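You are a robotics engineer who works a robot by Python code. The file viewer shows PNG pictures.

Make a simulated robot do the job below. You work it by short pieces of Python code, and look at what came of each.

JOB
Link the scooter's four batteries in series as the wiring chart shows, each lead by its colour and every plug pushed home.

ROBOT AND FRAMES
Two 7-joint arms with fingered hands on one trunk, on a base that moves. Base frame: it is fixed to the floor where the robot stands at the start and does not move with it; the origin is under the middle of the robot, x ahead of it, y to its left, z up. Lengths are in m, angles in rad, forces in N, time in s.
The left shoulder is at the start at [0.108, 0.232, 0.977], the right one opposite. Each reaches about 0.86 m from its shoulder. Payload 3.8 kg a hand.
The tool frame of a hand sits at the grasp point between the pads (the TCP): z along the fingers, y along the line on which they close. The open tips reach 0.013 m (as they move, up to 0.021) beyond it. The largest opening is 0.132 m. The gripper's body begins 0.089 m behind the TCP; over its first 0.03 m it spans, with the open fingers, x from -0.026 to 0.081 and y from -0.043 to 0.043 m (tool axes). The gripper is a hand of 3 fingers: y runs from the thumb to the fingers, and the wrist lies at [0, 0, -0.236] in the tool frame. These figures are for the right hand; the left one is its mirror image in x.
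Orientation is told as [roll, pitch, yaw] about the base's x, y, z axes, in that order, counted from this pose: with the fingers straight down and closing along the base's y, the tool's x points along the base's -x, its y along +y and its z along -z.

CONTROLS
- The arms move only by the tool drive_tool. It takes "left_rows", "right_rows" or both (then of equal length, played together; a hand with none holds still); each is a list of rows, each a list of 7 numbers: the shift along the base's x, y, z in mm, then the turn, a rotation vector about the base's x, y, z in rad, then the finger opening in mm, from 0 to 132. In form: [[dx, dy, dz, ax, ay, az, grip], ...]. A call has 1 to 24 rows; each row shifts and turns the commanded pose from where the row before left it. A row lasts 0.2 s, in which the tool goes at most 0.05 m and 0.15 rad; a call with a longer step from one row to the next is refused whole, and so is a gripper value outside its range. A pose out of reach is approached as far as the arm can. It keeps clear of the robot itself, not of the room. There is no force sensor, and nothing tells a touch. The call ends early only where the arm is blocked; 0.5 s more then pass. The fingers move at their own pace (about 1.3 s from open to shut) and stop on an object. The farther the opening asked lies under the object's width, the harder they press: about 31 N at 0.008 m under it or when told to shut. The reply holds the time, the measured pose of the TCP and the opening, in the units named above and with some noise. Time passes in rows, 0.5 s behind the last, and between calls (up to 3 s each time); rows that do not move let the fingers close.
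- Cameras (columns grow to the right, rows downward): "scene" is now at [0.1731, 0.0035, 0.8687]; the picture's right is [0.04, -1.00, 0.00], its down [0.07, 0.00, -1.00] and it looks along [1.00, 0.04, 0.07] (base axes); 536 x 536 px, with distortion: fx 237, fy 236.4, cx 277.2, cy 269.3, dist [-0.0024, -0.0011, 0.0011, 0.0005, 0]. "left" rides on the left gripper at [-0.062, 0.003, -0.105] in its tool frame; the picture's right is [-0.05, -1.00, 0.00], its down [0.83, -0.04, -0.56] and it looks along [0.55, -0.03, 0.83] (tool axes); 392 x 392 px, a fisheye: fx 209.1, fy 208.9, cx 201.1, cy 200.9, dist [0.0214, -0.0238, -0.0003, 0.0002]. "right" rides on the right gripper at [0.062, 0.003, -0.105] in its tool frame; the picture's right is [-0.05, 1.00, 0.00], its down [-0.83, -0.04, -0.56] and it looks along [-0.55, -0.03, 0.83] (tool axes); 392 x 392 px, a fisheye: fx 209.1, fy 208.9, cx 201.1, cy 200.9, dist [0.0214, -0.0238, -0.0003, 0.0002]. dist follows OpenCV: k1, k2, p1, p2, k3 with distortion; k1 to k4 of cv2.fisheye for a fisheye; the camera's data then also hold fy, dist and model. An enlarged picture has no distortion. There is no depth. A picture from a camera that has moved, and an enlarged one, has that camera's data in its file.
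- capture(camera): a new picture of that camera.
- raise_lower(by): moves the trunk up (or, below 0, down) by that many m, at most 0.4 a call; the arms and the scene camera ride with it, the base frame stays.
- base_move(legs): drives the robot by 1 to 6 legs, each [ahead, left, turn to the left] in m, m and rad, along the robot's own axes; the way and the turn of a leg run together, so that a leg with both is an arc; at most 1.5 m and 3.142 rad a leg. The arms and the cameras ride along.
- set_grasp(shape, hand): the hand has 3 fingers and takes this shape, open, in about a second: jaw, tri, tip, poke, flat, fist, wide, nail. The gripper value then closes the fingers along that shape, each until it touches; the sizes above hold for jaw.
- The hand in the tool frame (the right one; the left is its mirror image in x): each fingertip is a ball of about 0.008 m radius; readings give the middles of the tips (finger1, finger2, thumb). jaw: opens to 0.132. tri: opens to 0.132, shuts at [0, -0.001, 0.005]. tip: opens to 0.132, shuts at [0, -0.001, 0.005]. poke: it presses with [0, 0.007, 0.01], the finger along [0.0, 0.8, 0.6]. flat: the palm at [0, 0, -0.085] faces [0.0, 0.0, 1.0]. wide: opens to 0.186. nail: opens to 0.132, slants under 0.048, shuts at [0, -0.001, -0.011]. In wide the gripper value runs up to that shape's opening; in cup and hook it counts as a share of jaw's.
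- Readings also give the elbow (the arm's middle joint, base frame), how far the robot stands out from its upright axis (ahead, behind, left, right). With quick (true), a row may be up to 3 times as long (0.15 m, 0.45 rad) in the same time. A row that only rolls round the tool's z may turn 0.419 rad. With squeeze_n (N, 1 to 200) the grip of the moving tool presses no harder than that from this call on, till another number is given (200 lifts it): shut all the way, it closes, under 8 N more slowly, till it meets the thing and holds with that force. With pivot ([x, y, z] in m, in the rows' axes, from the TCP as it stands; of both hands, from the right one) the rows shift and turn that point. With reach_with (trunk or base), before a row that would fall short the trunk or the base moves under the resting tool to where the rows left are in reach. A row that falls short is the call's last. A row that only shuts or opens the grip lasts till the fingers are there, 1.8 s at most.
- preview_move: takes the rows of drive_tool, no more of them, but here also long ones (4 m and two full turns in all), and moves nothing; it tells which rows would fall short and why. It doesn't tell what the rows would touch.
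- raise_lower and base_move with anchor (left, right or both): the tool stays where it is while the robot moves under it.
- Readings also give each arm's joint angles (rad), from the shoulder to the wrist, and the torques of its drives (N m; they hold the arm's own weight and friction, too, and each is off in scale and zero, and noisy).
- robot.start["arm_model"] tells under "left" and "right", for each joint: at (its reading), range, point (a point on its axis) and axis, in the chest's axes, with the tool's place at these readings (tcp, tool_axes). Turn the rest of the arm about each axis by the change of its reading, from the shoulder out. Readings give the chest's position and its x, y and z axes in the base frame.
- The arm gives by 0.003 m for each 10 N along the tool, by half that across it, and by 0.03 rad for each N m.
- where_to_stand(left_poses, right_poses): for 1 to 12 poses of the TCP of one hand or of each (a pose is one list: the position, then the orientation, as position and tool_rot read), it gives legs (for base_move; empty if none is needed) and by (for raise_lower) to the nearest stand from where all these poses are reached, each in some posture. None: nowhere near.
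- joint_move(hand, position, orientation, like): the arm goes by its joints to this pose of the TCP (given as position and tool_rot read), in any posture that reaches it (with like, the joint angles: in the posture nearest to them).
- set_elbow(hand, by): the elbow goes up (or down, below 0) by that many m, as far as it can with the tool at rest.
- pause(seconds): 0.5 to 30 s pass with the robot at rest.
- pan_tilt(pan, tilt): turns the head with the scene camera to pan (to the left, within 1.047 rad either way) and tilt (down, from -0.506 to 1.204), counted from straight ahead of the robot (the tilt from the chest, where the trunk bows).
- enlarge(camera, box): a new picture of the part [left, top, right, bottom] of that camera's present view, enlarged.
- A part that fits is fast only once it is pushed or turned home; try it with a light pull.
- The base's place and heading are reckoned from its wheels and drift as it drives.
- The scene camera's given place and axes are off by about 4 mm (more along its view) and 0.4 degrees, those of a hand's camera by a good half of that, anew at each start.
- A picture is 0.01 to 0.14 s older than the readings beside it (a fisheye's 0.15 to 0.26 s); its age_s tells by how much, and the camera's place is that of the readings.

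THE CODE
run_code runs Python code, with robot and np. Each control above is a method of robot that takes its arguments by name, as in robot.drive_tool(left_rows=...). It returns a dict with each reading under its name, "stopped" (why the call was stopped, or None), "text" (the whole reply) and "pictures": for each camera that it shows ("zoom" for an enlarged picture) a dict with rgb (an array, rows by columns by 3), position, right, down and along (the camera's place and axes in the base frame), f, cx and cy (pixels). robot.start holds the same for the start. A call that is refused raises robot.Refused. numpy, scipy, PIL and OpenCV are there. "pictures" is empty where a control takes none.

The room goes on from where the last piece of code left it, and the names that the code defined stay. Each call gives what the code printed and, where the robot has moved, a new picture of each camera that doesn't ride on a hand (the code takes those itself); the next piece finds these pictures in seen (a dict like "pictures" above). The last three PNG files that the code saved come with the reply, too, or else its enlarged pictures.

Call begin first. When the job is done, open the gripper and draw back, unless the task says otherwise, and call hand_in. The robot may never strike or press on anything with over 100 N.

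Request:
begin()

```text
The code runs in /workdir/runs/start0.
clock: 0.0
left_position: [0.4207, 0.1257, 1.0215]
left_tool_rot: [-0.001, -0.001, -0.001]
left_opening: 0.1321
left_shape: jaw
left_fingertips: [[-0.0118, 0.0737, 0.0049], [0.0117, 0.0747, 0.0045], [0.0002, -0.074, 0.0042]]
left_joint angles: [2.52, 1.126, -1.033, 1.792, -0.997, 2.011, -0.145]
left_joint torques: [11.68, 0.86, 4.29, -2.03, 0.01, -0.12, -0.13]
left_elbow: [0.355, 0.3827, 1.1181]
right_position: [0.5135, -0.3281, 1.0489]
right_tool_rot: [0.001, 0.001, -0.001]
right_opening: 0.1318
right_shape: jaw
right_fingertips: [[0.012, 0.0739, 0.0047], [-0.0116, 0.074, 0.0055], [0.0002, -0.0749, 0.0039]]
right_joint angles: [2.868, 1.424, -1.698, 1.374, -1.11, 2.011, 2.15]
right_joint torques: [10.25, -4.7, 6.13, -2.06, 0.13, -0.12, -0.03]
right_elbow: [0.2773, -0.4505, 1.145]
trunk travel left (down, up): [-0.261, 0.221]
robot x, y, heading: [-0.0006, 0.0029, 0.003]
stands out: [0.564, 0.296, 0.453, 0.521]
chest position: [0.0626, -0.0009, 0.9655]
chest axes: [[0.8219, 0.0, -0.5696], [0.0, 1.0, 0.0], [0.5696, 0.0, 0.8219]]
head pan, tilt: [0.038, -0.072]
at 0 s; pictures: scene
```

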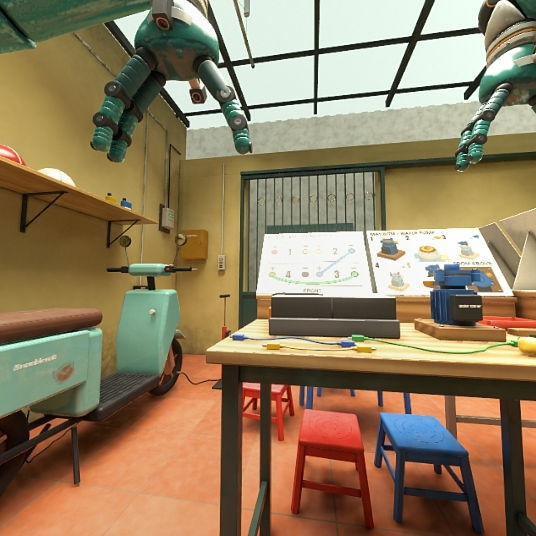

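```python
import json
print({k:(v if k not in('pictures',) else list(v.keys())) for k,v in robot.start.items() if k!='text'})
print(robot.start['pictures']['scene'].keys())
r=robot.enlarge(camera='scene',box=[250,210,400,360])
r=robot.enlarge(camera='scene',box=[200,260,400,400])
```

```text
{'stopped': None, 'clock': 0.0, 'left_position': [0.4207, 0.1257, 1.0215], 'left_tool_rot': [-0.001, -0.001, -0.001], 'left_opening': 0.1321, 'left_shape': 'jaw', 'left_fingertips': [[-0.0118, 0.0737, 0.0049], [0.0117, 0.0747, 0.0045], [0.0002, -0.074, 0.0042]], 'left_joint angles': [2.52, 1.126, -1.033, 1.792, -0.997, 2.011, -0.145], 'left_joint torques': [11.68, 0.86, 4.29, -2.03, 0.01, -0.12, -0.13], 'left_elbow': [0.355, 0.3827, 1.1181], 'right_position': [0.5135, -0.3281, 1.0489], 'right_tool_rot': [0.001, 0.001, -0.001], 'right_opening': 0.1318, 'right_shape': 'jaw', 'right_fingertips': [[0.012, 0.0739, 0.0047], [-0.0116, 0.074, 0.0055], [0.0002, -0.0749, 0.0039]], 'right_joint angles': [2.868, 1.424, -1.698, 1.374, -1.11, 2.011, 2.15], 'right_joint torques': [10.25, -4.7, 6.13, -2.06, 0.13, -0.12, -0.03], 'right_elbow': [0.2773, -0.4505, 1.145], 'trunk travel left (down, up)': [-0.261, 0.221], 'robot x, y, heading': [-0.0006, 0.0029, 0.003], 'stands out': [0.564, 0.296, 0.453, 0.521], 'chest position': [0.0626, -0.0009, 0.9655], 'chest axes': [[0.8219, 0.0, -0.5696], [0.0, 1.0, 0.0], [0.5696, 0.0, 0.8219]], 'head pan, tilt': [0.038, -0.072], 'pictures': ['scene', 'right', 'left'], 'arm_model': {'left': {'at': [2.51938, 1.12539, -1.03306, 1.79263, -0.99641, 2.00992, -0.14556], 'range': [[-1.15192, 2.96706], [-0.40143, 2.56563], [-2.56563, 2.56563], [0.03491, 2.51327], [-2.86234, 2.86234], [-2.00713, 2.00713], [-3.00197, 3.00197]], 'point': [[0.02, 0.1739, 0.0], [0.0319, 0.232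, 0.0353], [0.0701, 0.2841, 0.1073], [0.1579, 0.3822, 0.2929], [0.1562, 0.3073, 0.3587], [0.1291, 0.1261, 0.4447], [0.1604, 0.1261, 0.3995]], 'axis': [[0.0, -0.9553, -0.2955], [-0.8126, -0.1722, 0.5568], [-0.3953, -0.539, -0.7437], [0.9173, -0.2744, -0.2887], [0.1342, 0.8954, -0.4245], [0.8132, 0.1453, 0.5635], [-0.5696, 0.0003, 0.8219]], 'slides': [False, False, False, False, False, False, False], 'tcp': [0.2637, 0.126, 0.2504], 'tool_axes': [[-0.8219, -0.0003, -0.5696], [-0.0001, 1.0, -0.0004], [0.5696, -0.0003, -0.8219]]}, 'right': {'at': [2.86758, 1.42419, -1.69803, 1.3734, -1.10951, 2.00992, 2.15042], 'range': [[-1.15192, 2.96706], [-0.40143, 2.56563], [-2.56563, 2.56563], [0.03491, 2.51327], [-2.86234, 2.86234], [-2.00713, 2.00713], [-3.00197, 3.00197]], 'point': [[0.02, -0.1739, 0.0], [0.0255, -0.2311, 0.0382], [0.0368, -0.3025, 0.1024], [0.074, -0.4499, 0.2719], [0.1115, -0.4279, 0.3616], [0.1884, -0.3275, 0.5196], [0.2197, -0.3275, 0.4744]], 'axis': [[0.0, -0.9553, 0.2955], [0.9627, -0.08, -0.2585], [0.1169, -0.7387, 0.6638], [-0.9239, 0.1643, 0.3455], [0.3801, 0.4962, 0.7806], [-0.45, 0.8365, -0.3126], [0.5698, -0.0006, -0.8218]], 'slides': [False, False, False, False, False, False, False], 'tcp': [0.3231, -0.3276, 0.3254], 'tool_axes': [[-0.8218, -0.0002, -0.5698], [0.0001, 1.0, -0.0006], [0.5698, -0.0006, -0.8218]]}}}
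dict_keys(['position', 'right', 'down', 'along', 'f', 'cx', 'cy', 'fy', 'dist', 'model', 'age_s', 'rgb'])
at 0 s; pictures: 002_zoom.png, 003_zoom.png
```

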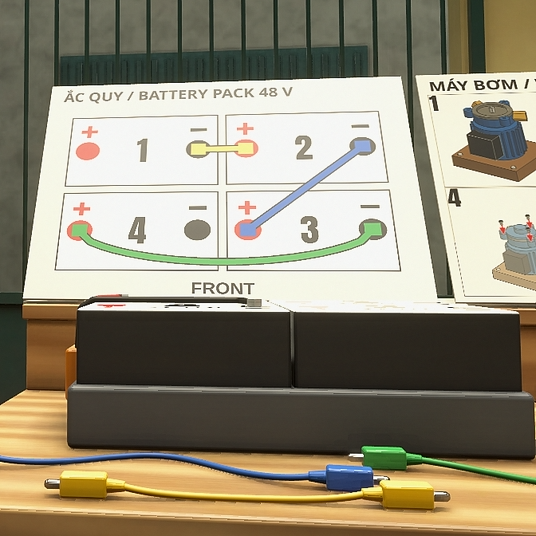

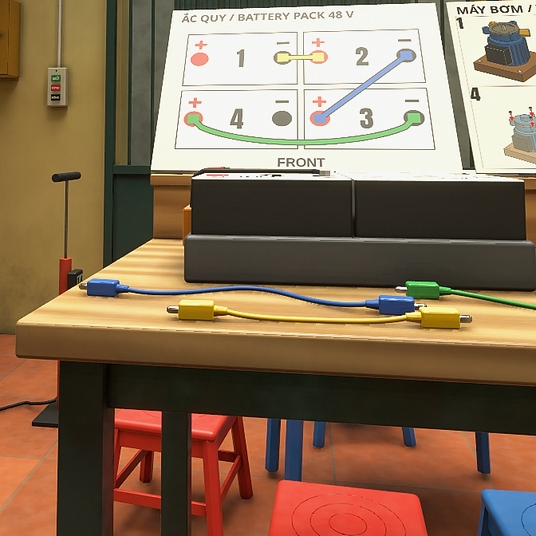

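```python
r=robot.raise_lower(by=0.22)
print(r['text'])
r=robot.pan_tilt(pan=-0.2,tilt=0.5)
print(r['text'])
```

```text
clock: 3.9
left_position: [0.4227, 0.126, 1.2395]
left_tool_rot: [-0.001, -0.001, -0.001]
left_opening: 0.1321
left_shape: jaw
left_fingertips: [[-0.0118, 0.0737, 0.0049], [0.0117, 0.0747, 0.0045], [0.0002, -0.074, 0.0042]]
left_joint angles: [1.976, 0.923, -1.03, 1.506, -1.169, 2.007, -0.408]
left_joint torques: [14.32, 3.61, 4.93, -1.07, 0.07, -0.05, -0.12]
left_elbow: [0.2912, 0.3578, 1.3382]
right_position: [0.5127, -0.3272, 1.2686]
right_tool_rot: [0.003, -0.001, -0.003]
right_opening: 0.1318
right_shape: jaw
right_fingertips: [[0.012, 0.0739, 0.0047], [-0.0116, 0.074, 0.0055], [0.0002, -0.0749, 0.0039]]
right_joint angles: [2.143, 1.093, -1.503, 0.941, -1.216, 1.99, 1.92]
right_joint torques: [15.44, -0.06, 4.99, -1.67, 0.12, -0.02, -0.1]
right_elbow: [0.2534, -0.3907, 1.3747]
trunk travel left (down, up): [-0.481, 0.001]
robot x, y, heading: [-0.0005, 0.0029, 0.003]
stands out: [0.561, 0.28, 0.431, 0.461]
chest position: [-0.0177, -0.0005, 1.1824]
chest axes: [[0.9923, 0.0, -0.1238], [0.0, 1.0, 0.0], [0.1238, 0.0, 0.9923]]
head pan, tilt: [0.038, -0.002]
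clock: 5.2
left_position: [0.4209, 0.1265, 1.2409]
left_tool_rot: [-0.001, -0.003, -0.001]
left_opening: 0.1321
left_shape: jaw
left_fingertips: [[-0.0118, 0.0737, 0.0049], [0.0117, 0.0747, 0.0045], [0.0002, -0.074, 0.0042]]
left_joint angles: [1.977, 0.923, -1.03, 1.506, -1.168, 2.007, -0.408]
left_joint torques: [14.02, 3.28, 4.81, -1.24, 0.01, -0.15, -0.13]
left_elbow: [0.2936, 0.3567, 1.3414]
right_position: [0.5131, -0.3276, 1.2682]
right_tool_rot: [0.003, -0.002, -0.003]
right_opening: 0.1318
right_shape: jaw
right_fingertips: [[0.012, 0.0739, 0.0047], [-0.0116, 0.074, 0.0055], [0.0002, -0.0749, 0.0039]]
right_joint angles: [2.145, 1.094, -1.503, 0.941, -1.216, 1.991, 1.922]
right_joint torques: [15.41, 0.16, 5.3, -1.39, 0.11, -0.09, -0.01]
right_elbow: [0.2533, -0.3956, 1.3719]
trunk travel left (down, up): [-0.481, 0.001]
robot x, y, heading: [-0.0006, 0.0029, 0.003]
stands out: [0.56, 0.28, 0.431, 0.461]
chest position: [-0.0181, -0.0005, 1.1824]
chest axes: [[0.9924, 0.0, -0.1233], [0.0, 1.0, 0.0], [0.1233, 0.0, 0.9924]]
head pan, tilt: [-0.201, 0.497]
at 5 s; pictures: scene
```

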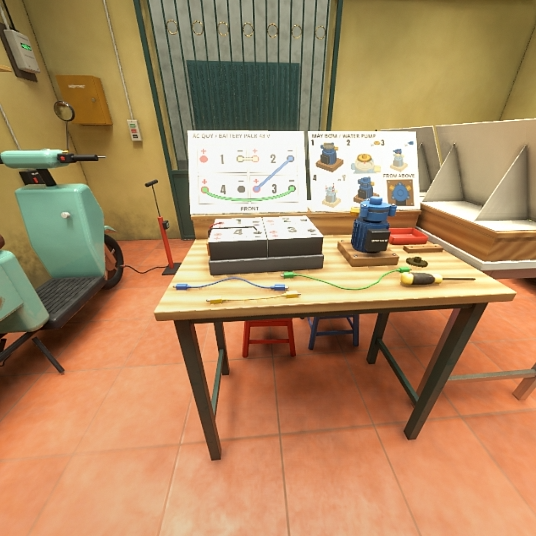

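```python
p=seen['scene']; print({k:v for k,v in p.items() if k!='rgb'})
S1=p
r=robot.enlarge(camera='scene',box=[195,175,335,315]); Z1=r['pictures']['zoom']
print({k:v for k,v in Z1.items() if k!='rgb'})
r=robot.enlarge(camera='scene',box=[160,200,320,360]); Z2=r['pictures']['zoom']
r=robot.enlarge(camera='scene',box=[270,180,490,400]); Z3=r['pictures']['zoom']
p=robot.start['pictures']['scene']; print({k:v for k,v in p.items() if k!='rgb'})
```

```text
{'position': array([ 0.1984, -0.0184,  1.0696]), 'right': array([-0.1994, -0.9799,  0.    ]), 'down': array([-0.4681,  0.0953, -0.8785]), 'along': array([ 0.8609, -0.1752, -0.4777]), 'f': 237.0, 'cx': 277.2, 'cy': 269.3, 'fy': 236.4, 'dist': array([-0.0024, -0.0011,  0.0011,  0.0005,  0.    ]), 'model': 'radial', 'age_s': 0.122}
{'position': array([ 0.1984, -0.0184,  1.0696]), 'right': array([-0.1994, -0.9799,  0.    ]), 'down': array([-0.4681,  0.0953, -0.8785]), 'along': array([ 0.8609, -0.1752, -0.4777]), 'f': 903.6, 'cx': 314.8, 'cy': 361.3, 'age_s': 0.122}
{'position': array([0.1731, 0.0035, 0.8687]), 'right': array([ 0.0392, -0.9992,  0.    ]), 'down': array([ 0.0709,  0.0028, -0.9975]), 'along': array([0.9967, 0.0391, 0.071 ]), 'f': 237.0, 'cx': 277.2, 'cy': 269.3, 'fy': 236.4, 'dist': array([-0.0024, -0.0011,  0.0011,  0.0005,  0.    ]), 'model': 'radial', 'age_s': 0.118}
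at 5 s; pictures: 007_zoom.png, 008_zoom.png, 009_zoom.png
```

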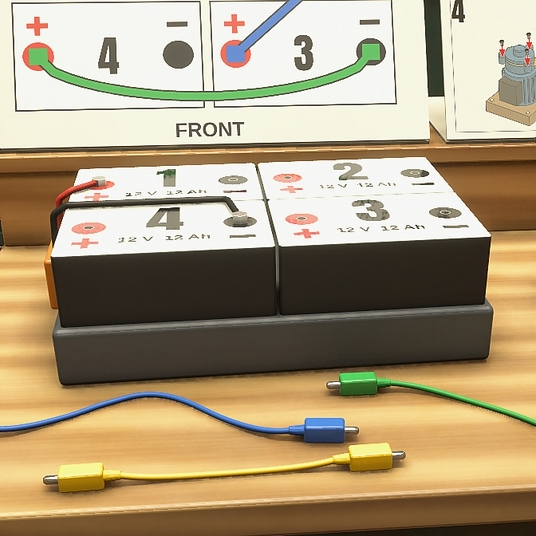

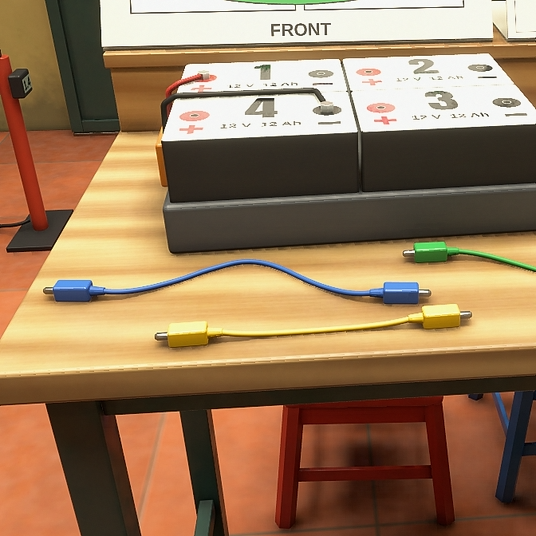

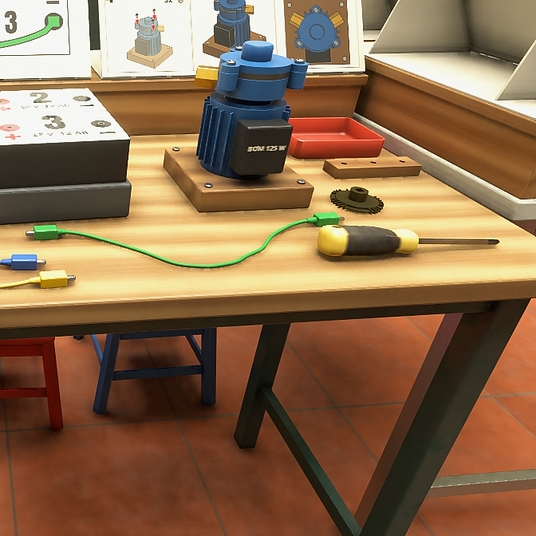

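```python
import cv2, numpy as np
from PIL import Image, ImageDraw
from scipy.spatial.transform import Rotation as Rot
np.set_printoptions(precision=4,suppress=True,linewidth=150)
def camR(p): return np.array([p['right'],p['down'],p['along']],float).T
def Kmat(p): return np.array([[p['f'],0,p['cx']],[0,p.get('fy',p['f']),p['cy']],[0,0,1.]])
def ray(p,uv):
    uv=np.array(uv,float).reshape(1,1,2); K=Kmat(p)
    if 'dist' in p and p.get('model')=='radial': n=cv2.undistortPoints(uv,K,np.array(p['dist'],float)).ravel()
    elif 'dist' in p: n=cv2.fisheye.undistortPoints(uv,K,np.array(p['dist'],float)[:4]).ravel()
    else: n=np.array([(uv[0,0,0]-K[0,2])/K[0,0],(uv[0,0,1]-K[1,2])/K[1,1]])
    d=camR(p)@np.array([n[0],n[1],1.]); return np.array(p['position'],float),d/np.linalg.norm(d)
def proj(p,X):
    X=np.atleast_2d(np.array(X,float)); c=(X-np.array(p['position']))@camR(p); K=Kmat(p)
    if 'dist' in p and p.get('model')=='radial': u=cv2.projectPoints(c,np.zeros(3),np.zeros(3),K,np.array(p['dist'],float))[0].reshape(-1,2)
    elif 'dist' in p: u=cv2.fisheye.projectPoints(c.reshape(-1,1,3),np.zeros(3),np.zeros(3),K,np.array(p['dist'],float)[:4])[0].reshape(-1,2)
    else: u=np.c_[c[:,0]/c[:,2]*K[0,0]+K[0,2],c[:,1]/c[:,2]*K[1,1]+K[1,2]]
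    return u[0] if len(u)==1 else u
def onz(p,uv,z):
    o,d=ray(p,uv); return o+d*(z-o[2])/d[2]
def tri(*obs):
    A=np.zeros((3,3));b=np.zeros(3);R=[]
    for p,uv in obs:
        o,d=ray(p,uv);M=np.eye(3)-np.outer(d,d);A+=M;b+=M@o;R.append((o,M))
    X=np.linalg.solve(A,b); return X,np.array([np.linalg.norm(M@(X-o)) for o,M in R])
S0=robot.start['pictures']['scene']
print('corner',tri((S0,(207,350)),(S1,(155,310))))
print('yel L',tri((S0,(273,347)),(Z1,(81,477))))
print('yel R',tri((S0,(364,348.6)),(Z1,(370,457))))
print('bat FL top',tri((S0,(271.5,297.5)),(Z1,(51,257))))
print('bat FR top',tri((S0,(395.5,297.5)),(Z1,(490,237))))
for n,uv in dict(p1=(100,184),m1=(232,180),p2=(286,177),m2=(415,173),p4=(88,227),m4=(238,222),p3=(301,218),m3=(444,212)).items():
    print(n,onz(Z1,uv,0.835))
for n,uv,P in [('bL',(72,290),Z2),('bR',(401,293),Z2),('yL',(187,333),Z2),('yR',(441,316),Z2),('gL',(430,252),Z2),('gR',(326,219),Z3)]:
    print(n,onz(P,uv,0.745))
for c in ['left','right']:
    p=robot.capture(camera=c)['pictures'][c]; print({k:v for k,v in p.items() if k!='rgb'})
    Image.fromarray(p['rgb']).resize((784,784)).save(c+'.png')
```

```text
corner (array([0.665 , 0.1661, 0.7374]), array([0.0011, 0.0011]))
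yel L (array([0.6689, 0.0316, 0.7439]), array([0., 0.]))
yel R (array([ 0.6488, -0.1457,  0.7478]), array([0.0005, 0.0005]))
bat FL top (array([0.7947, 0.0428, 0.839 ]), array([0., 0.]))
bat FR top (array([ 0.7655, -0.2612,  0.8412]), array([0.0007, 0.0007]))
p1 [0.9669 0.0116 0.835 ]
m1 [ 0.9557 -0.0998  0.835 ]
p2 [ 0.955  -0.1468  0.835 ]
m2 [ 0.944  -0.2602  0.835 ]
p4 [0.8611 0.0198 0.835 ]
m4 [ 0.8496 -0.0915  0.835 ]
p3 [ 0.8488 -0.14    0.835 ]
m3 [ 0.8402 -0.2519  0.835 ]
bL [0.7424 0.1186 0.745 ]
bR [ 0.6886 -0.1248  0.745 ]
yL [0.6684 0.0319 0.745 ]
yR [ 0.6532 -0.1466  0.745 ]
gL [ 0.7444 -0.161   0.745 ]
gR [ 0.709 -0.493  0.745]
{'position': array([0.4823, 0.1294, 1.3457]), 'right': array([ 0.0527, -0.9986, -0.    ]), 'down': array([-0.8319, -0.0438,  0.5533]), 'along': array([-0.5525, -0.0292, -0.833 ]), 'f': 209.1, 'cx': 201.1, 'cy': 200.9, 'fy': 208.9, 'dist': array([ 0.0214, -0.0238, -0.0003,  0.0002]), 'model': 'fisheye', 'age_s': 0.192}
{'position': array([ 0.4512, -0.3241,  1.373 ]), 'right': array([0.0531, 0.9986, 0.0034]), 'down': array([ 0.8288, -0.046 ,  0.5577]), 'along': array([ 0.5571, -0.0268, -0.83  ]), 'f': 209.1, 'cx': 201.1, 'cy': 200.9, 'fy': 208.9, 'dist': array([ 0.0214, -0.0238, -0.0003,  0.0002]), 'model': 'fisheye', 'age_s': 0.212}
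at 5 s; pictures: left.png, right.png
```

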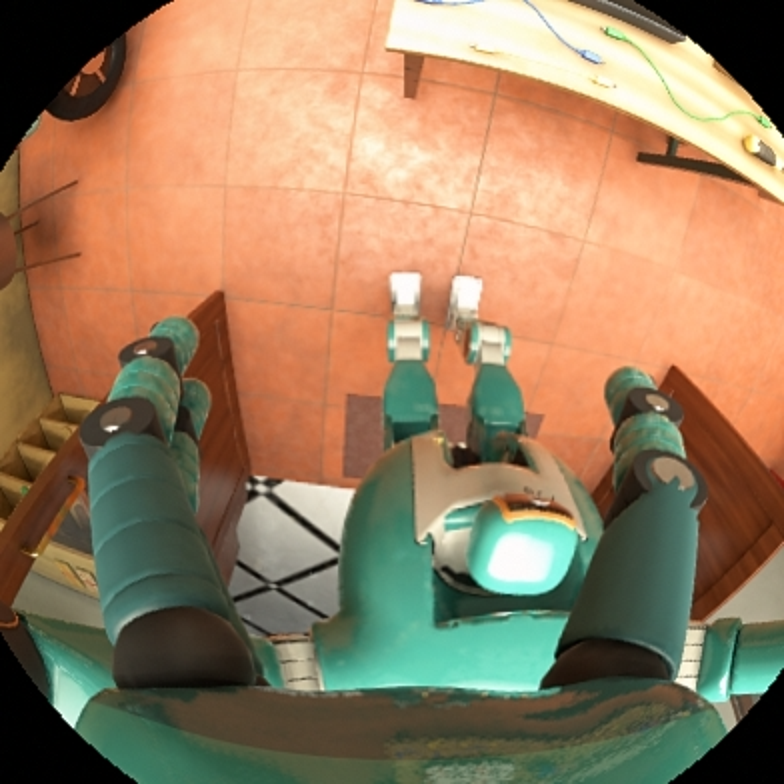

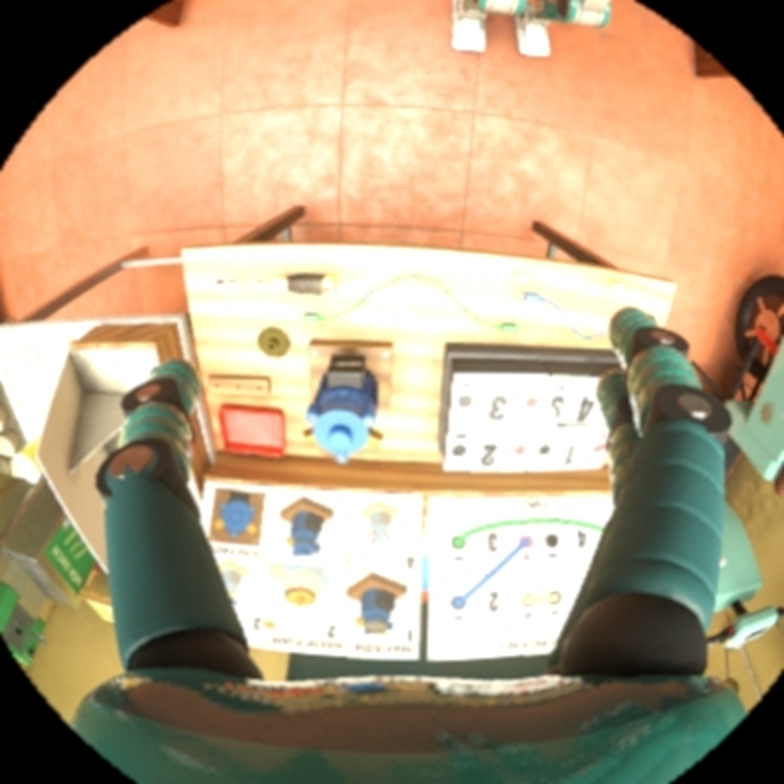

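```python
r=robot.base_move(legs=[[0.30,-0.05,-0.099]])
print(r['text'])
for sh in ['tri','tip','nail','jaw']:
    r=robot.set_grasp(shape=sh,hand='right')
    print(sh,'open',r['right_fingertips'],r['right_opening'])
    for g in [40,14]:
        r=robot.drive_tool(right_rows=[[0,0,0,0,0,0,g]])
        print(sh,g,r['right_fingertips'],r['right_opening'])
    p=robot.capture(camera='right')['pictures']['right']
    globals()['im_'+sh]=p['rgb']
Image.fromarray(np.vstack([np.hstack([im_tri,im_tip]),np.hstack([im_nail,im_jaw])])).resize((1176,1176)).save('shapes.png')
r=robot.pan_tilt(pan=0,tilt=0.6)
print(r['text'])
```

```text
clock: 7.8
left_position: [0.7328, 0.0172, 1.2425]
left_tool_rot: [0.0, -0.004, -0.097]
left_opening: 0.1321
left_shape: jaw
left_fingertips: [[-0.0118, 0.0737, 0.0049], [0.0117, 0.0747, 0.0045], [0.0002, -0.074, 0.0042]]
left_joint angles: [1.977, 0.923, -1.03, 1.506, -1.168, 2.009, -0.407]
left_joint torques: [13.06, 3.27, 4.56, -1.31, -0.04, -0.21, -0.18]
left_elbow: [0.625, 0.2612, 1.3426]
right_position: [0.7785, -0.4431, 1.2694]
right_tool_rot: [0.001, -0.006, -0.098]
right_opening: 0.1318
right_shape: jaw
right_fingertips: [[0.012, 0.0739, 0.0047], [-0.0116, 0.074, 0.0055], [0.0002, -0.0749, 0.0039]]
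right_joint angles: [2.145, 1.094, -1.501, 0.941, -1.216, 1.991, 1.922]
right_joint torques: [13.65, -0.01, 5.15, -1.63, 0.15, -0.12, -0.07]
right_elbow: [0.5098, -0.4842, 1.3724]
trunk travel left (down, up): [-0.481, 0.0]
robot x, y, heading: [0.3063, -0.0689, -0.097]
stands out: [0.558, 0.28, 0.431, 0.461]
chest position: [0.2831, -0.0657, 1.1825]
chest axes: [[0.9877, -0.0976, -0.1225], [0.0984, 0.9952, -0.0001], [0.1219, -0.0119, 0.9925]]
head pan, tilt: [-0.201, 0.497]
tri open [[0.012, 0.0739, 0.0047], [-0.0116, 0.074, 0.0055], [0.0002, -0.0749, 0.0039]] 0.1318
tri 40 [[0.0122, 0.0267, 0.0056], [-0.0132, 0.027, 0.0067], [0.0007, -0.0287, 0.0036]] 0.0393
tri 14 [[0.0119, 0.0129, 0.0051], [-0.0113, 0.0136, 0.0051], [0.0003, -0.0152, 0.0039]] 0.013
tip open [[0.0123, 0.0723, 0.0059], [-0.0119, 0.0736, 0.0058], [0.0006, -0.073, 0.0048]] 0.1316
tip 40 [[0.0115, 0.0278, 0.0051], [-0.012, 0.0282, 0.0064], [0.0, -0.0285, 0.0042]] 0.0392
tip 14 [[0.0127, 0.0144, 0.006], [-0.0121, 0.014, 0.0047], [0.0002, -0.0154, 0.0037]] 0.0144
nail open [[0.0123, 0.0719, 0.0059], [-0.012, 0.0721, 0.0062], [-0.0002, -0.0737, 0.005]] 0.1315
nail 40 [[0.0116, 0.0256, -0.0117], [-0.012, 0.0264, -0.0107], [-0.0003, -0.0282, -0.0117]] 0.0384
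nail 14 [[0.0116, 0.0139, -0.0114], [-0.0122, 0.0152, -0.0113], [0.0002, -0.0153, -0.0117]] 0.013
jaw open [[0.012, 0.072, 0.0056], [-0.0115, 0.0717, 0.0053], [-0.0005, -0.0729, 0.005]] 0.1246
jaw 40 [[0.0121, 0.0284, 0.0049], [-0.0114, 0.028, 0.0053], [0.0002, -0.0289, 0.0057]] 0.0393
jaw 14 [[0.0119, 0.0133, 0.0053], [-0.0126, 0.0143, 0.005], [0.0001, -0.0129, 0.0032]] 0.0124
clock: 27.8
left_position: [0.7337, 0.0178, 1.2418]
left_tool_rot: [0.0, -0.004, -0.097]
left_opening: 0.1321
left_shape: jaw
left_fingertips: [[-0.0118, 0.0737, 0.0049], [0.0117, 0.0747, 0.0045], [0.0002, -0.074, 0.0042]]
left_joint angles: [1.977, 0.923, -1.03, 1.506, -1.168, 2.009, -0.408]
left_joint torques: [13.56, 3.08, 4.8, -1.27, 0.0, -0.12, -0.13]
left_elbow: [0.625, 0.2612, 1.3426]
right_position: [0.7794, -0.444, 1.2682]
right_tool_rot: [0.003, -0.004, -0.098]
right_opening: 0.0134
right_shape: jaw
right_fingertips: [[0.0121, 0.015, 0.0043], [-0.0119, 0.0153, 0.0049], [-0.0004, -0.0154, 0.0042]]
right_joint angles: [2.145, 1.094, -1.501, 0.941, -1.216, 1.991, 1.922]
right_joint torques: [14.34, 0.16, 4.99, -1.64, 0.02, -0.05, -0.06]
right_elbow: [0.5098, -0.4842, 1.3724]
trunk travel left (down, up): [-0.481, 0.0]
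robot x, y, heading: [0.3064, -0.069, -0.097]
stands out: [0.559, 0.28, 0.431, 0.461]
chest position: [0.2845, -0.0652, 1.1814]
chest axes: [[0.9876, -0.0976, -0.1233], [0.0984, 0.9951, 0.0], [0.1227, -0.0121, 0.9924]]
head pan, tilt: [0.0, 0.602]
at 28 s; pictures: scene, shapes.png
```

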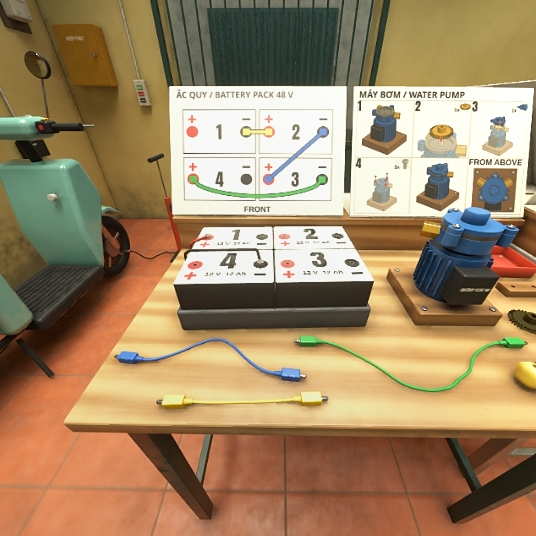

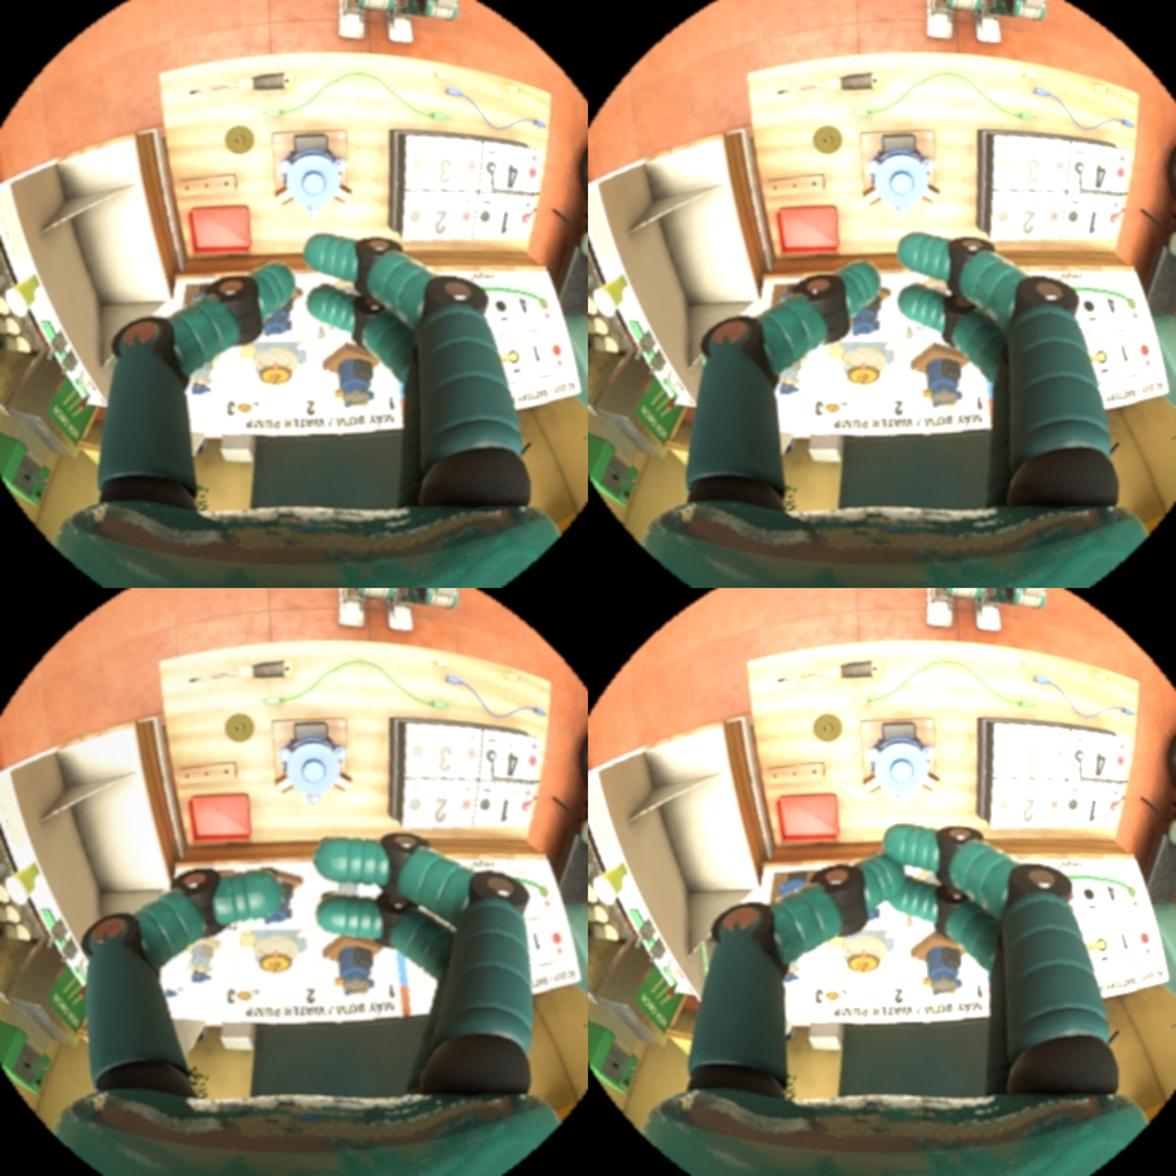

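```python
S2=seen['scene']; print({k:v for k,v in S2.items() if k!='rgb'})
def zoom(cam,c,h):
    return robot.enlarge(camera=cam,box=[int(round(c[0]-h)),int(round(c[1]-h)),int(round(c[0]+h)),int(round(c[1]+h))])['pictures']['zoom']
A1=zoom('scene',(303,385),40)
A2=zoom('scene',(275,255),45)
A3=zoom('scene',(150,380),45)
print({k:v for k,v in A1.items() if k!='rgb'})
```

```text
{'position': array([ 0.4981, -0.0864,  1.0602]), 'right': array([-0.0978, -0.9952,  0.    ]), 'down': array([-0.5632,  0.0554, -0.8245]), 'along': array([ 0.8205, -0.0806, -0.5659]), 'f': 237.0, 'cx': 277.2, 'cy': 269.3, 'fy': 236.4, 'dist': array([-0.0024, -0.0011,  0.0011,  0.0005,  0.    ]), 'model': 'radial', 'age_s': 0.11}
{'position': array([ 0.4981, -0.0864,  1.0602]), 'right': array([-0.0978, -0.9952,  0.    ]), 'down': array([-0.5632,  0.0554, -0.8245]), 'along': array([ 0.8205, -0.0806, -0.5659]), 'f': 1585.3, 'cx': 95.8, 'cy': -507.1, 'age_s': 0.11}
at 28 s; pictures: 031_zoom.png, 032_zoom.png, 033_zoom.png
```

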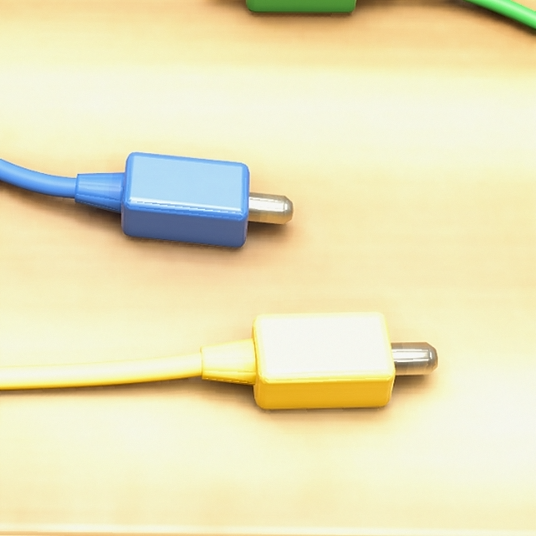

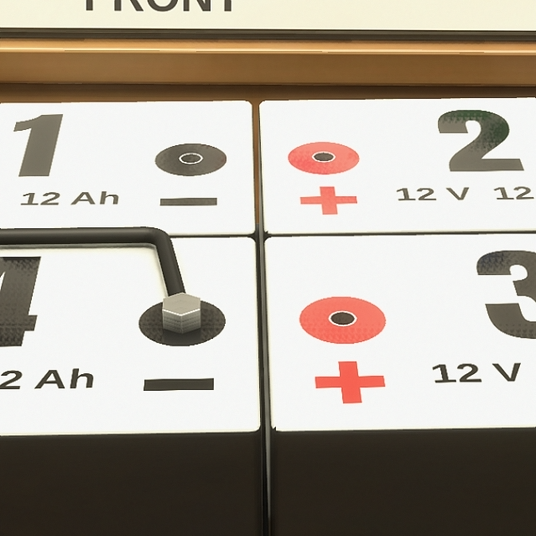

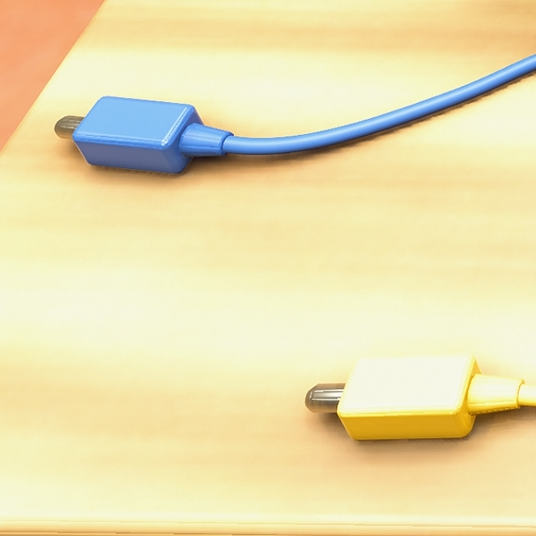

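```python
print('yR',tri((A1,(322,346)),(Z1,(369,451))))
for zt in [0.74]:
  for H in [0.012,0.014,0.016]:
    c=[onz(A1,uv,zt+H) for uv in [(253,314),(388,312),(395,381),(255,383)]]
    b=onz(A1,(325,408),zt)
    print(H,'L',np.linalg.norm(c[2]-c[3]),'W',np.linalg.norm(c[0]-c[3]),(c[2]+c[3])/2,b)
print(tri((A2,(190,158)),(Z1,(232,180))),tri((A2,(323,157)),(Z1,(286,177))),tri((A2,(342,318)),(Z1,(301,218))))
R0=np.diag([-1.,1,-1])
def rpy2R(r): return Rot.from_euler('xyz',r).as_matrix()@R0
def R2rpy(R): return Rot.from_matrix(R@R0.T).as_euler('xyz')
AM=robot.start['arm_model']
def fk(h,q,full=False):
    m=AM[h]; R=np.eye(3); t=np.zeros(3); pts=[];axs=[]
    for i in range(7):
        a=np.array(m['axis'][i]);a=a/np.linalg.norm(a);p=np.array(m['point'][i])
        pts.append(R@p+t);axs.append(R@a)
        Ri=Rot.from_rotvec(a*(q[i]-m['at'][i])).as_matrix()
        t=t+R@(p-Ri@p); R=R@Ri
    P=R@np.array(m['tcp'])+t; T=R@np.array(m['tool_axes']).T
    return (P,T,np.array(pts),np.array(axs)) if full else (P,T)
last=r
def chest(r): return np.array(r['chest position']),np.array(r['chest axes']).T
for h in ['left','right']:
    P,T=fk(h,r[h+'_joint angles']); c,C=chest(r)
    print(h,c+C@P,r[h+'_position'],R2rpy(C@T),r[h+'_tool_rot'])
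for i in range(3):
    q=robot.capture(camera='right'); p=q['pictures']['right']; print(p['position'],p['along'],q.get('right_position'),q.get('clock'))
print(q.keys())
Image.fromarray(p['rgb']).resize((784,784)).save('right.png')
```

```text
yR (array([ 0.653 , -0.1457,  0.7496]), array([0.0001, 0.0001]))
0.012 L 0.026514404003776613 W 0.013149620522467069 [ 0.6451 -0.1444  0.752 ] [ 0.646  -0.1456  0.74  ]
0.014 L 0.026342344276302377 W 0.013064288786435514 [ 0.6442 -0.144   0.754 ] [ 0.646  -0.1456  0.74  ]
0.016 L 0.026170284548828176 W 0.012978957050403965 [ 0.6432 -0.1436  0.756 ] [ 0.646  -0.1456  0.74  ]
(array([ 0.9394, -0.098 ,  0.84  ]), array([0., 0.])) (array([ 0.9316, -0.1432,  0.8422]), array([0.0003, 0.0003])) (array([ 0.8315, -0.1367,  0.8413]), array([0., 0.]))
left [0.7336 0.0171 1.2394] [0.7337, 0.0178, 1.2418] [ 0.001  -0.0014 -0.0983] [0.0, -0.004, -0.097]
right [ 0.78   -0.4432  1.2672] [0.7794, -0.444, 1.2682] [ 0.0031 -0.0041 -0.1004] [0.003, -0.004, -0.098]
[ 0.7163 -0.4337  1.3737] [ 0.5515 -0.0829 -0.83  ] None None
[ 0.7163 -0.4337  1.3737] [ 0.5515 -0.0829 -0.83  ] None None
[ 0.7163 -0.4337  1.3737] [ 0.5515 -0.0829 -0.83  ] None None
dict_keys(['stopped', 'text', 'taken', 'pictures'])
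at 28 s; pictures: right.png
```

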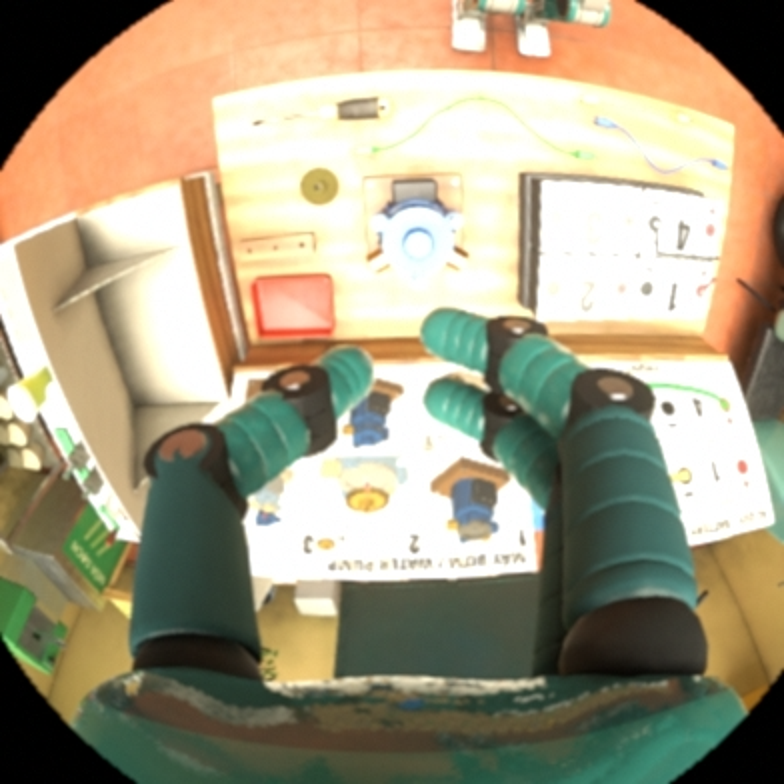

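```python
from scipy.optimize import least_squares
HD=-0.097
EF=np.array([np.cos(HD),np.sin(HD),0]); EL=np.array([-np.sin(HD),np.cos(HD),0]); EZ=np.array([0,0,1.])
def hdir(deg): a=np.radians(deg)+HD; return np.array([np.cos(a),np.sin(a),0])
def Rhand(h,z,cam):
    z=np.array(z,float);z/=np.linalg.norm(z);c=np.array(cam,float);c=c-z*(c@z);c/=np.linalg.norm(c)
    x=c if h=='right' else -c
    return np.array([x,np.cross(z,x),z]).T
def Rins(h,yaw,el=42,camdown=True):
    e=np.radians(el); z=hdir(yaw)*np.cos(e)-EZ*np.sin(e)
    return Rhand(h,z,-EZ if camdown else EZ)
def ik(h,P,R,r=None,n=12,q0=None,seed=0):
    r=r or last; c,C=chest(r); Pc=C.T@(np.array(P)-c); Rc=C.T@R
    lo,hi=np.array(AM[h]['range']).T; rng=np.random.default_rng(seed); out=[]
    for k in range(n):
        s=np.clip(q0,lo+1e-3,hi-1e-3) if (q0 is not None and k==0) else lo+(hi-lo)*rng.uniform(.15,.85,7)
        def f(q):
            p,T=fk(h,q); m=np.minimum(q-lo,hi-q)
            return np.r_[(p-Pc)*100,Rot.from_matrix(T@Rc.T).as_rotvec()*20,0.1*np.maximum(0.6-m,0)]
        o=least_squares(f,s,bounds=(lo,hi),max_nfev=60)
        if np.linalg.norm(o.fun[:6])<0.05:
            _,_,pts,_=fk(h,o.x,True)
            out.append((np.minimum(o.x-lo,hi-o.x).min(),o.x,c+C@pts[3]))
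    out.sort(key=lambda t:-t[0]); return out
SOCK=dict(m1=np.array([0.938,-0.098,0.841]),p2=np.array([0.934,-0.1435,0.841]),p3=np.array([0.832,-0.137,0.841]))
SOCK['m2']=onz(S2,(337,235),0.841);SOCK['m3']=onz(S2,(351.5,262.5),0.841);SOCK['p4']=onz(S2,(194,266),0.841)
print(SOCK)
for h,s,yaws in [('right','p2',[20,45,70]),('left','m1',[-20,-45,-70]),('right','m3',[20,60]),('left','p4',[-20,-60])]:
    for y in yaws:
      for cd in [True,False]:
        o=ik(h,SOCK[s]+[0,0,0.022],Rins(h,y,42,cd),n=5)
        print(h,s,y,cd,[(round(m,2),q.round(2),e.round(2)) for m,q,e in o[:1]])
```

```text
{'m1': array([ 0.938, -0.098,  0.841]), 'p2': array([ 0.934 , -0.1435,  0.841 ]), 'p3': array([ 0.832, -0.137,  0.841]), 'm2': array([ 0.9293, -0.2533,  0.841 ]), 'm3': array([ 0.8241, -0.2458,  0.841 ]), 'p4': array([0.8393, 0.0197, 0.841 ])}
right p2 20 True [(np.float64(0.8), array([ 1.56,  0.59, -1.77,  1.44,  0.58, -0.68, -0.05]), array([ 0.61, -0.4 ,  1.17]))]
right p2 20 False [(np.float64(0.6), array([ 1.06,  0.48, -0.97,  1.43,  0.44, -0.98,  2.4 ]), array([ 0.56, -0.41,  1.02]))]
right p2 45 True [(np.float64(0.91), array([ 1.35,  0.68, -1.44,  1.32, -1.96,  0.43,  1.9 ]), array([ 0.59, -0.44,  1.12]))]
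right p2 45 False [(np.float64(1.05), array([ 1.21,  0.65, -1.21,  1.31,  1.13, -0.56,  1.77]), array([ 0.57, -0.44,  1.08]))]
right p2 70 True [(np.float64(0.89), array([ 1.33,  0.58, -1.34,  0.92, -0.94,  0.69,  0.52]), array([ 0.6 , -0.42,  1.11]))]
right p2 70 False [(np.float64(0.5), array([ 1.11,  0.45, -0.73,  0.91, -1.57,  0.97, -2.5 ]), array([ 0.58, -0.4 ,  1.04]))]
left m1 -20 True [(np.float64(0.77), array([ 1.57,  0.63, -1.79,  1.47,  0.56, -0.66, -0.02]), array([0.67, 0.21, 1.17]))]
left m1 -20 False [(np.float64(0.6), array([ 1.05,  0.52, -0.97,  1.46,  0.46, -0.96,  2.4 ]), array([0.62, 0.23, 1.03]))]
left m1 -45 True [(np.float64(0.93), array([ 1.31,  0.72, -1.4 ,  1.34, -1.94,  0.44,  1.84]), array([0.65, 0.26, 1.12]))]
left m1 -45 False [(np.float64(1.11), array([ 1.25,  0.7 , -1.29,  1.34,  1.18, -0.5 ,  1.79]), array([0.64, 0.26, 1.1 ]))]
left m1 -70 True [(np.float64(0.91), array([ 1.31,  0.62, -1.31,  0.95, -0.96,  0.71,  0.51]), array([0.65, 0.23, 1.1 ]))]
left m1 -70 False [(np.float64(0.49), array([ 1.09,  0.47, -0.69,  0.94, -1.58,  0.99, -2.51]), array([0.63, 0.21, 1.04]))]
right m3 20 True [(np.float64(0.57), array([ 0.41,  0.2 , -0.19,  1.94,  0.24, -1.32, -1.51]), array([ 0.4 , -0.37,  0.88]))]
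right m3 20 False [(np.float64(0.55), array([ 0.72,  0.81, -0.81,  1.96,  0.41, -1.07,  2.39]), array([ 0.46, -0.52,  1.  ]))]
right m3 60 True [(np.float64(0.86), array([ 0.78,  0.92, -0.76,  1.66, -1.7 ,  0.78,  1.1 ]), array([ 0.47, -0.54,  1.04]))]
right m3 60 False [(np.float64(0.86), array([ 0.71,  0.83, -0.61,  1.65, -1.78,  0.9 , -2.06]), array([ 0.46, -0.53,  1.01]))]
left p4 -20 True [(np.float64(0.52), array([ 0.36,  0.16, -0.14,  1.99,  0.24, -1.34, -1.57]), array([0.44, 0.2 , 0.88]))]
left p4 -20 False [(np.float64(0.51), array([ 0.67,  0.83, -0.78,  2.01,  0.41, -1.07,  2.38]), array([0.54, 0.36, 1.  ]))]
left p4 -60 True [(np.float64(0.81), array([ 0.74,  0.95, -0.74,  1.7 , -1.69,  0.78,  1.1 ]), array([0.54, 0.38, 1.04]))]
left p4 -60 False [(np.float64(0.82), array([ 0.65,  0.85, -0.56,  1.69, -1.78,  0.92, -2.07]), array([0.53, 0.36, 1.  ]))]
at 28 s; pictures: none, as the robot has not moved
```

```python
from scipy.spatial.transform import Slerp
GR={'left':132,'right':14}
def upd(r):
    global last; last=r
    if r.get('stopped'): print('STOPPED:',r['stopped'])
    return r
def pose(h,r=None):
    r=r or last; return np.array(r[h+'_position']),rpy2R(r[h+'_tool_rot'])
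def mkrows(dP,dR,g,step=0.04,astep=0.13,n=None):
    rv=Rot.from_matrix(dR).as_rotvec() if np.shape(dR)==(3,3) else np.array(dR,float)
    n=n or max(1,int(np.ceil(max(np.linalg.norm(dP)/step,np.linalg.norm(rv)/astep))))
    return [[*(float(v) for v in np.array(dP)*1000/n),*(float(v) for v in rv/n),float(g)] for _ in range(n)]
def drive(rows,**kw):
    n=len(next(iter(rows.values())))
    for i in range(0,n,24):
        r=upd(robot.drive_tool(**{h+'_rows':v[i:i+24] for h,v in rows.items()},**kw))
        if r.get('stopped'): print(r['text']); raise RuntimeError('stopped')
    return r
def preview(h,P,R):
    p,T=pose(h); rows=mkrows(np.array(P)-p,R@T.T,GR[h]); 
    if len(rows)>24: rows=mkrows(np.array(P)-p,R@T.T,GR[h],n=24)
    return robot.preview_move(**{h+'_rows':rows})
def goto(h,P=None,R=None,g=None,step=0.04,astep=0.13,**kw):
    p,T=pose(h); P=p if P is None else np.array(P,float); R=T if R is None else R
    if g is not None: GR[h]=g
    r=drive({h:mkrows(P-p,R@T.T,GR[h],step,astep)},**kw)
    p,T=pose(h); print(h,'at',p,'err mm',((p-P)*1000).round(1),'deg',np.degrees(Rot.from_matrix(T@R.T).as_rotvec()).round(1),'q',np.round(r[h+'_joint angles'],2),'open',r[h+'_opening'])
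    return r
def rel(h,d=(0,0,0),rv=(0,0,0),g=None,step=0.04,astep=0.13,**kw):
    if g is not None: GR[h]=g
    return drive({h:mkrows(np.array(d,float),rv,GR[h],step,astep)},**kw)
def cap(c): return robot.capture(camera=c)['pictures'][c]
def sheet(ims,name,cols=2,size=None):
    ims=[(i['rgb'] if isinstance(i,dict) else i) for i in ims]; size=size or max(i.shape[0] for i in ims)
    ims=[np.array(Image.fromarray(np.ascontiguousarray(i)).resize((size,size),Image.LANCZOS)) for i in ims]
    while len(ims)%cols: ims.append(np.zeros_like(ims[0]))
    Image.fromarray(np.vstack([np.hstack(ims[i:i+cols]) for i in range(0,len(ims),cols)])).save(name)
print(preview('left',[0.76,0.18,1.05],Rhand('left',-EZ,EL))['text'])
print(preview('right',[0.78,-0.25,1.05],Rins('right',50,75))['text'])
```

```text
every row is in reach
left fingertips at the last pose, as now bent (base frame): [[0.686, 0.199, 1.045], [0.684, 0.175, 1.045], [0.833, 0.172, 1.045]]
every row is in reach
right fingertips at the last pose, as now bent (base frame): [[0.762, -0.246, 1.043], [0.779, -0.23, 1.049], [0.792, -0.26, 1.047]]
at 28 s; pictures: scene
```

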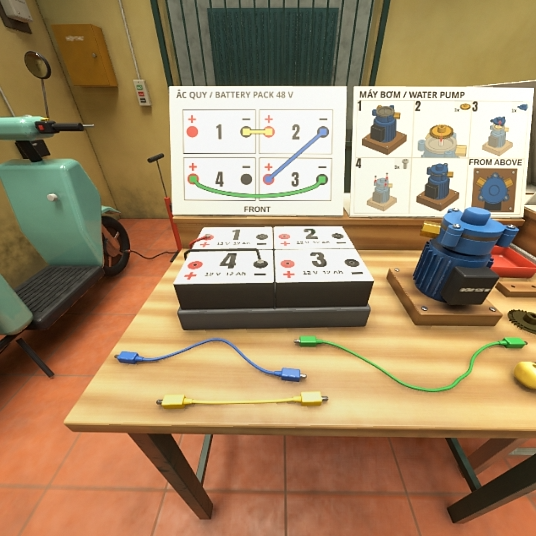

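```python
goto('left',[0.76,0.18,1.05],Rhand('left',-EZ,EL))
goto('right',[0.84,-0.20,1.0],Rins('right',45,75),g=100)
print(last['text'])
pr=cap('right');pl=cap('left')
sheet([pl,pr],'a.png',size=700)
for h,p in [('left',pl),('right',pr)]:
    P,T=pose(h); print(T.T@(p['position']-P), T.T@camR(p))
```

```text
left at [0.7587 0.1812 1.0497] err mm [-1.3  1.2 -0.3] deg [0.1 0.2 0. ] q [ 1.79  1.4  -1.5   1.86 -1.27  1.5   0.81] open 0.1321
right at [ 0.8403 -0.1981  1.0022] err mm [0.3 1.9 2.2] deg [-0.1  0.   0. ] q [ 1.77  0.84 -1.5   1.5  -1.41  1.18  1.79] open 0.0994
clock: 33.3
left_position: [0.7587, 0.1794, 1.0488]
left_tool_rot: [0.0, 0.001, 1.472]
left_opening: 0.1321
left_shape: jaw
left_fingertips: [[-0.0118, 0.0737, 0.0049], [0.0117, 0.0747, 0.0045], [0.0002, -0.074, 0.0042]]
left_joint angles: [1.794, 1.405, -1.501, 1.862, -1.272, 1.497, 0.808]
left_joint torques: [11.22, 2.22, 5.49, -1.51, 0.07, -0.19, -0.19]
left_elbow: [0.5518, 0.3973, 1.3014]
right_position: [0.8403, -0.1981, 1.0022]
right_tool_rot: [-0.001, -0.261, 0.689]
right_opening: 0.0994
right_shape: jaw
right_fingertips: [[0.0122, 0.0574, 0.0049], [-0.0122, 0.0582, 0.0046], [-0.0001, -0.0583, 0.0053]]
right_joint angles: [1.772, 0.845, -1.501, 1.499, -1.407, 1.182, 1.794]
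right_joint torques: [16.86, 3.51, 7.31, -1.14, -0.05, -0.35, -0.09]
right_elbow: [0.5844, -0.4529, 1.2638]
right joints allow a turn about the tool's z of: [1.222, -4.712]
trunk travel left (down, up): [-0.481, 0.0]
robot x, y, heading: [0.3064, -0.069, -0.097]
stands out: [0.605, 0.28, 0.562, 0.427]
chest position: [0.2849, -0.0651, 1.1812]
chest axes: [[0.9874, -0.0977, -0.1249], [0.0984, 0.9951, -0.0001], [0.1243, -0.0122, 0.9922]]
head pan, tilt: [0.0, 0.602]
[-0.0623  0.0036 -0.1042] [[-0.0515  0.8307  0.5543]
 [-0.9987 -0.0437 -0.027 ]
 [ 0.0018 -0.555   0.8319]]
[ 0.0618  0.0042 -0.1048] [[-0.052  -0.8299 -0.5556]
 [ 0.9986 -0.0442 -0.0277]
 [-0.0016 -0.5563  0.831 ]]
at 33 s; pictures: scene, a.png
```

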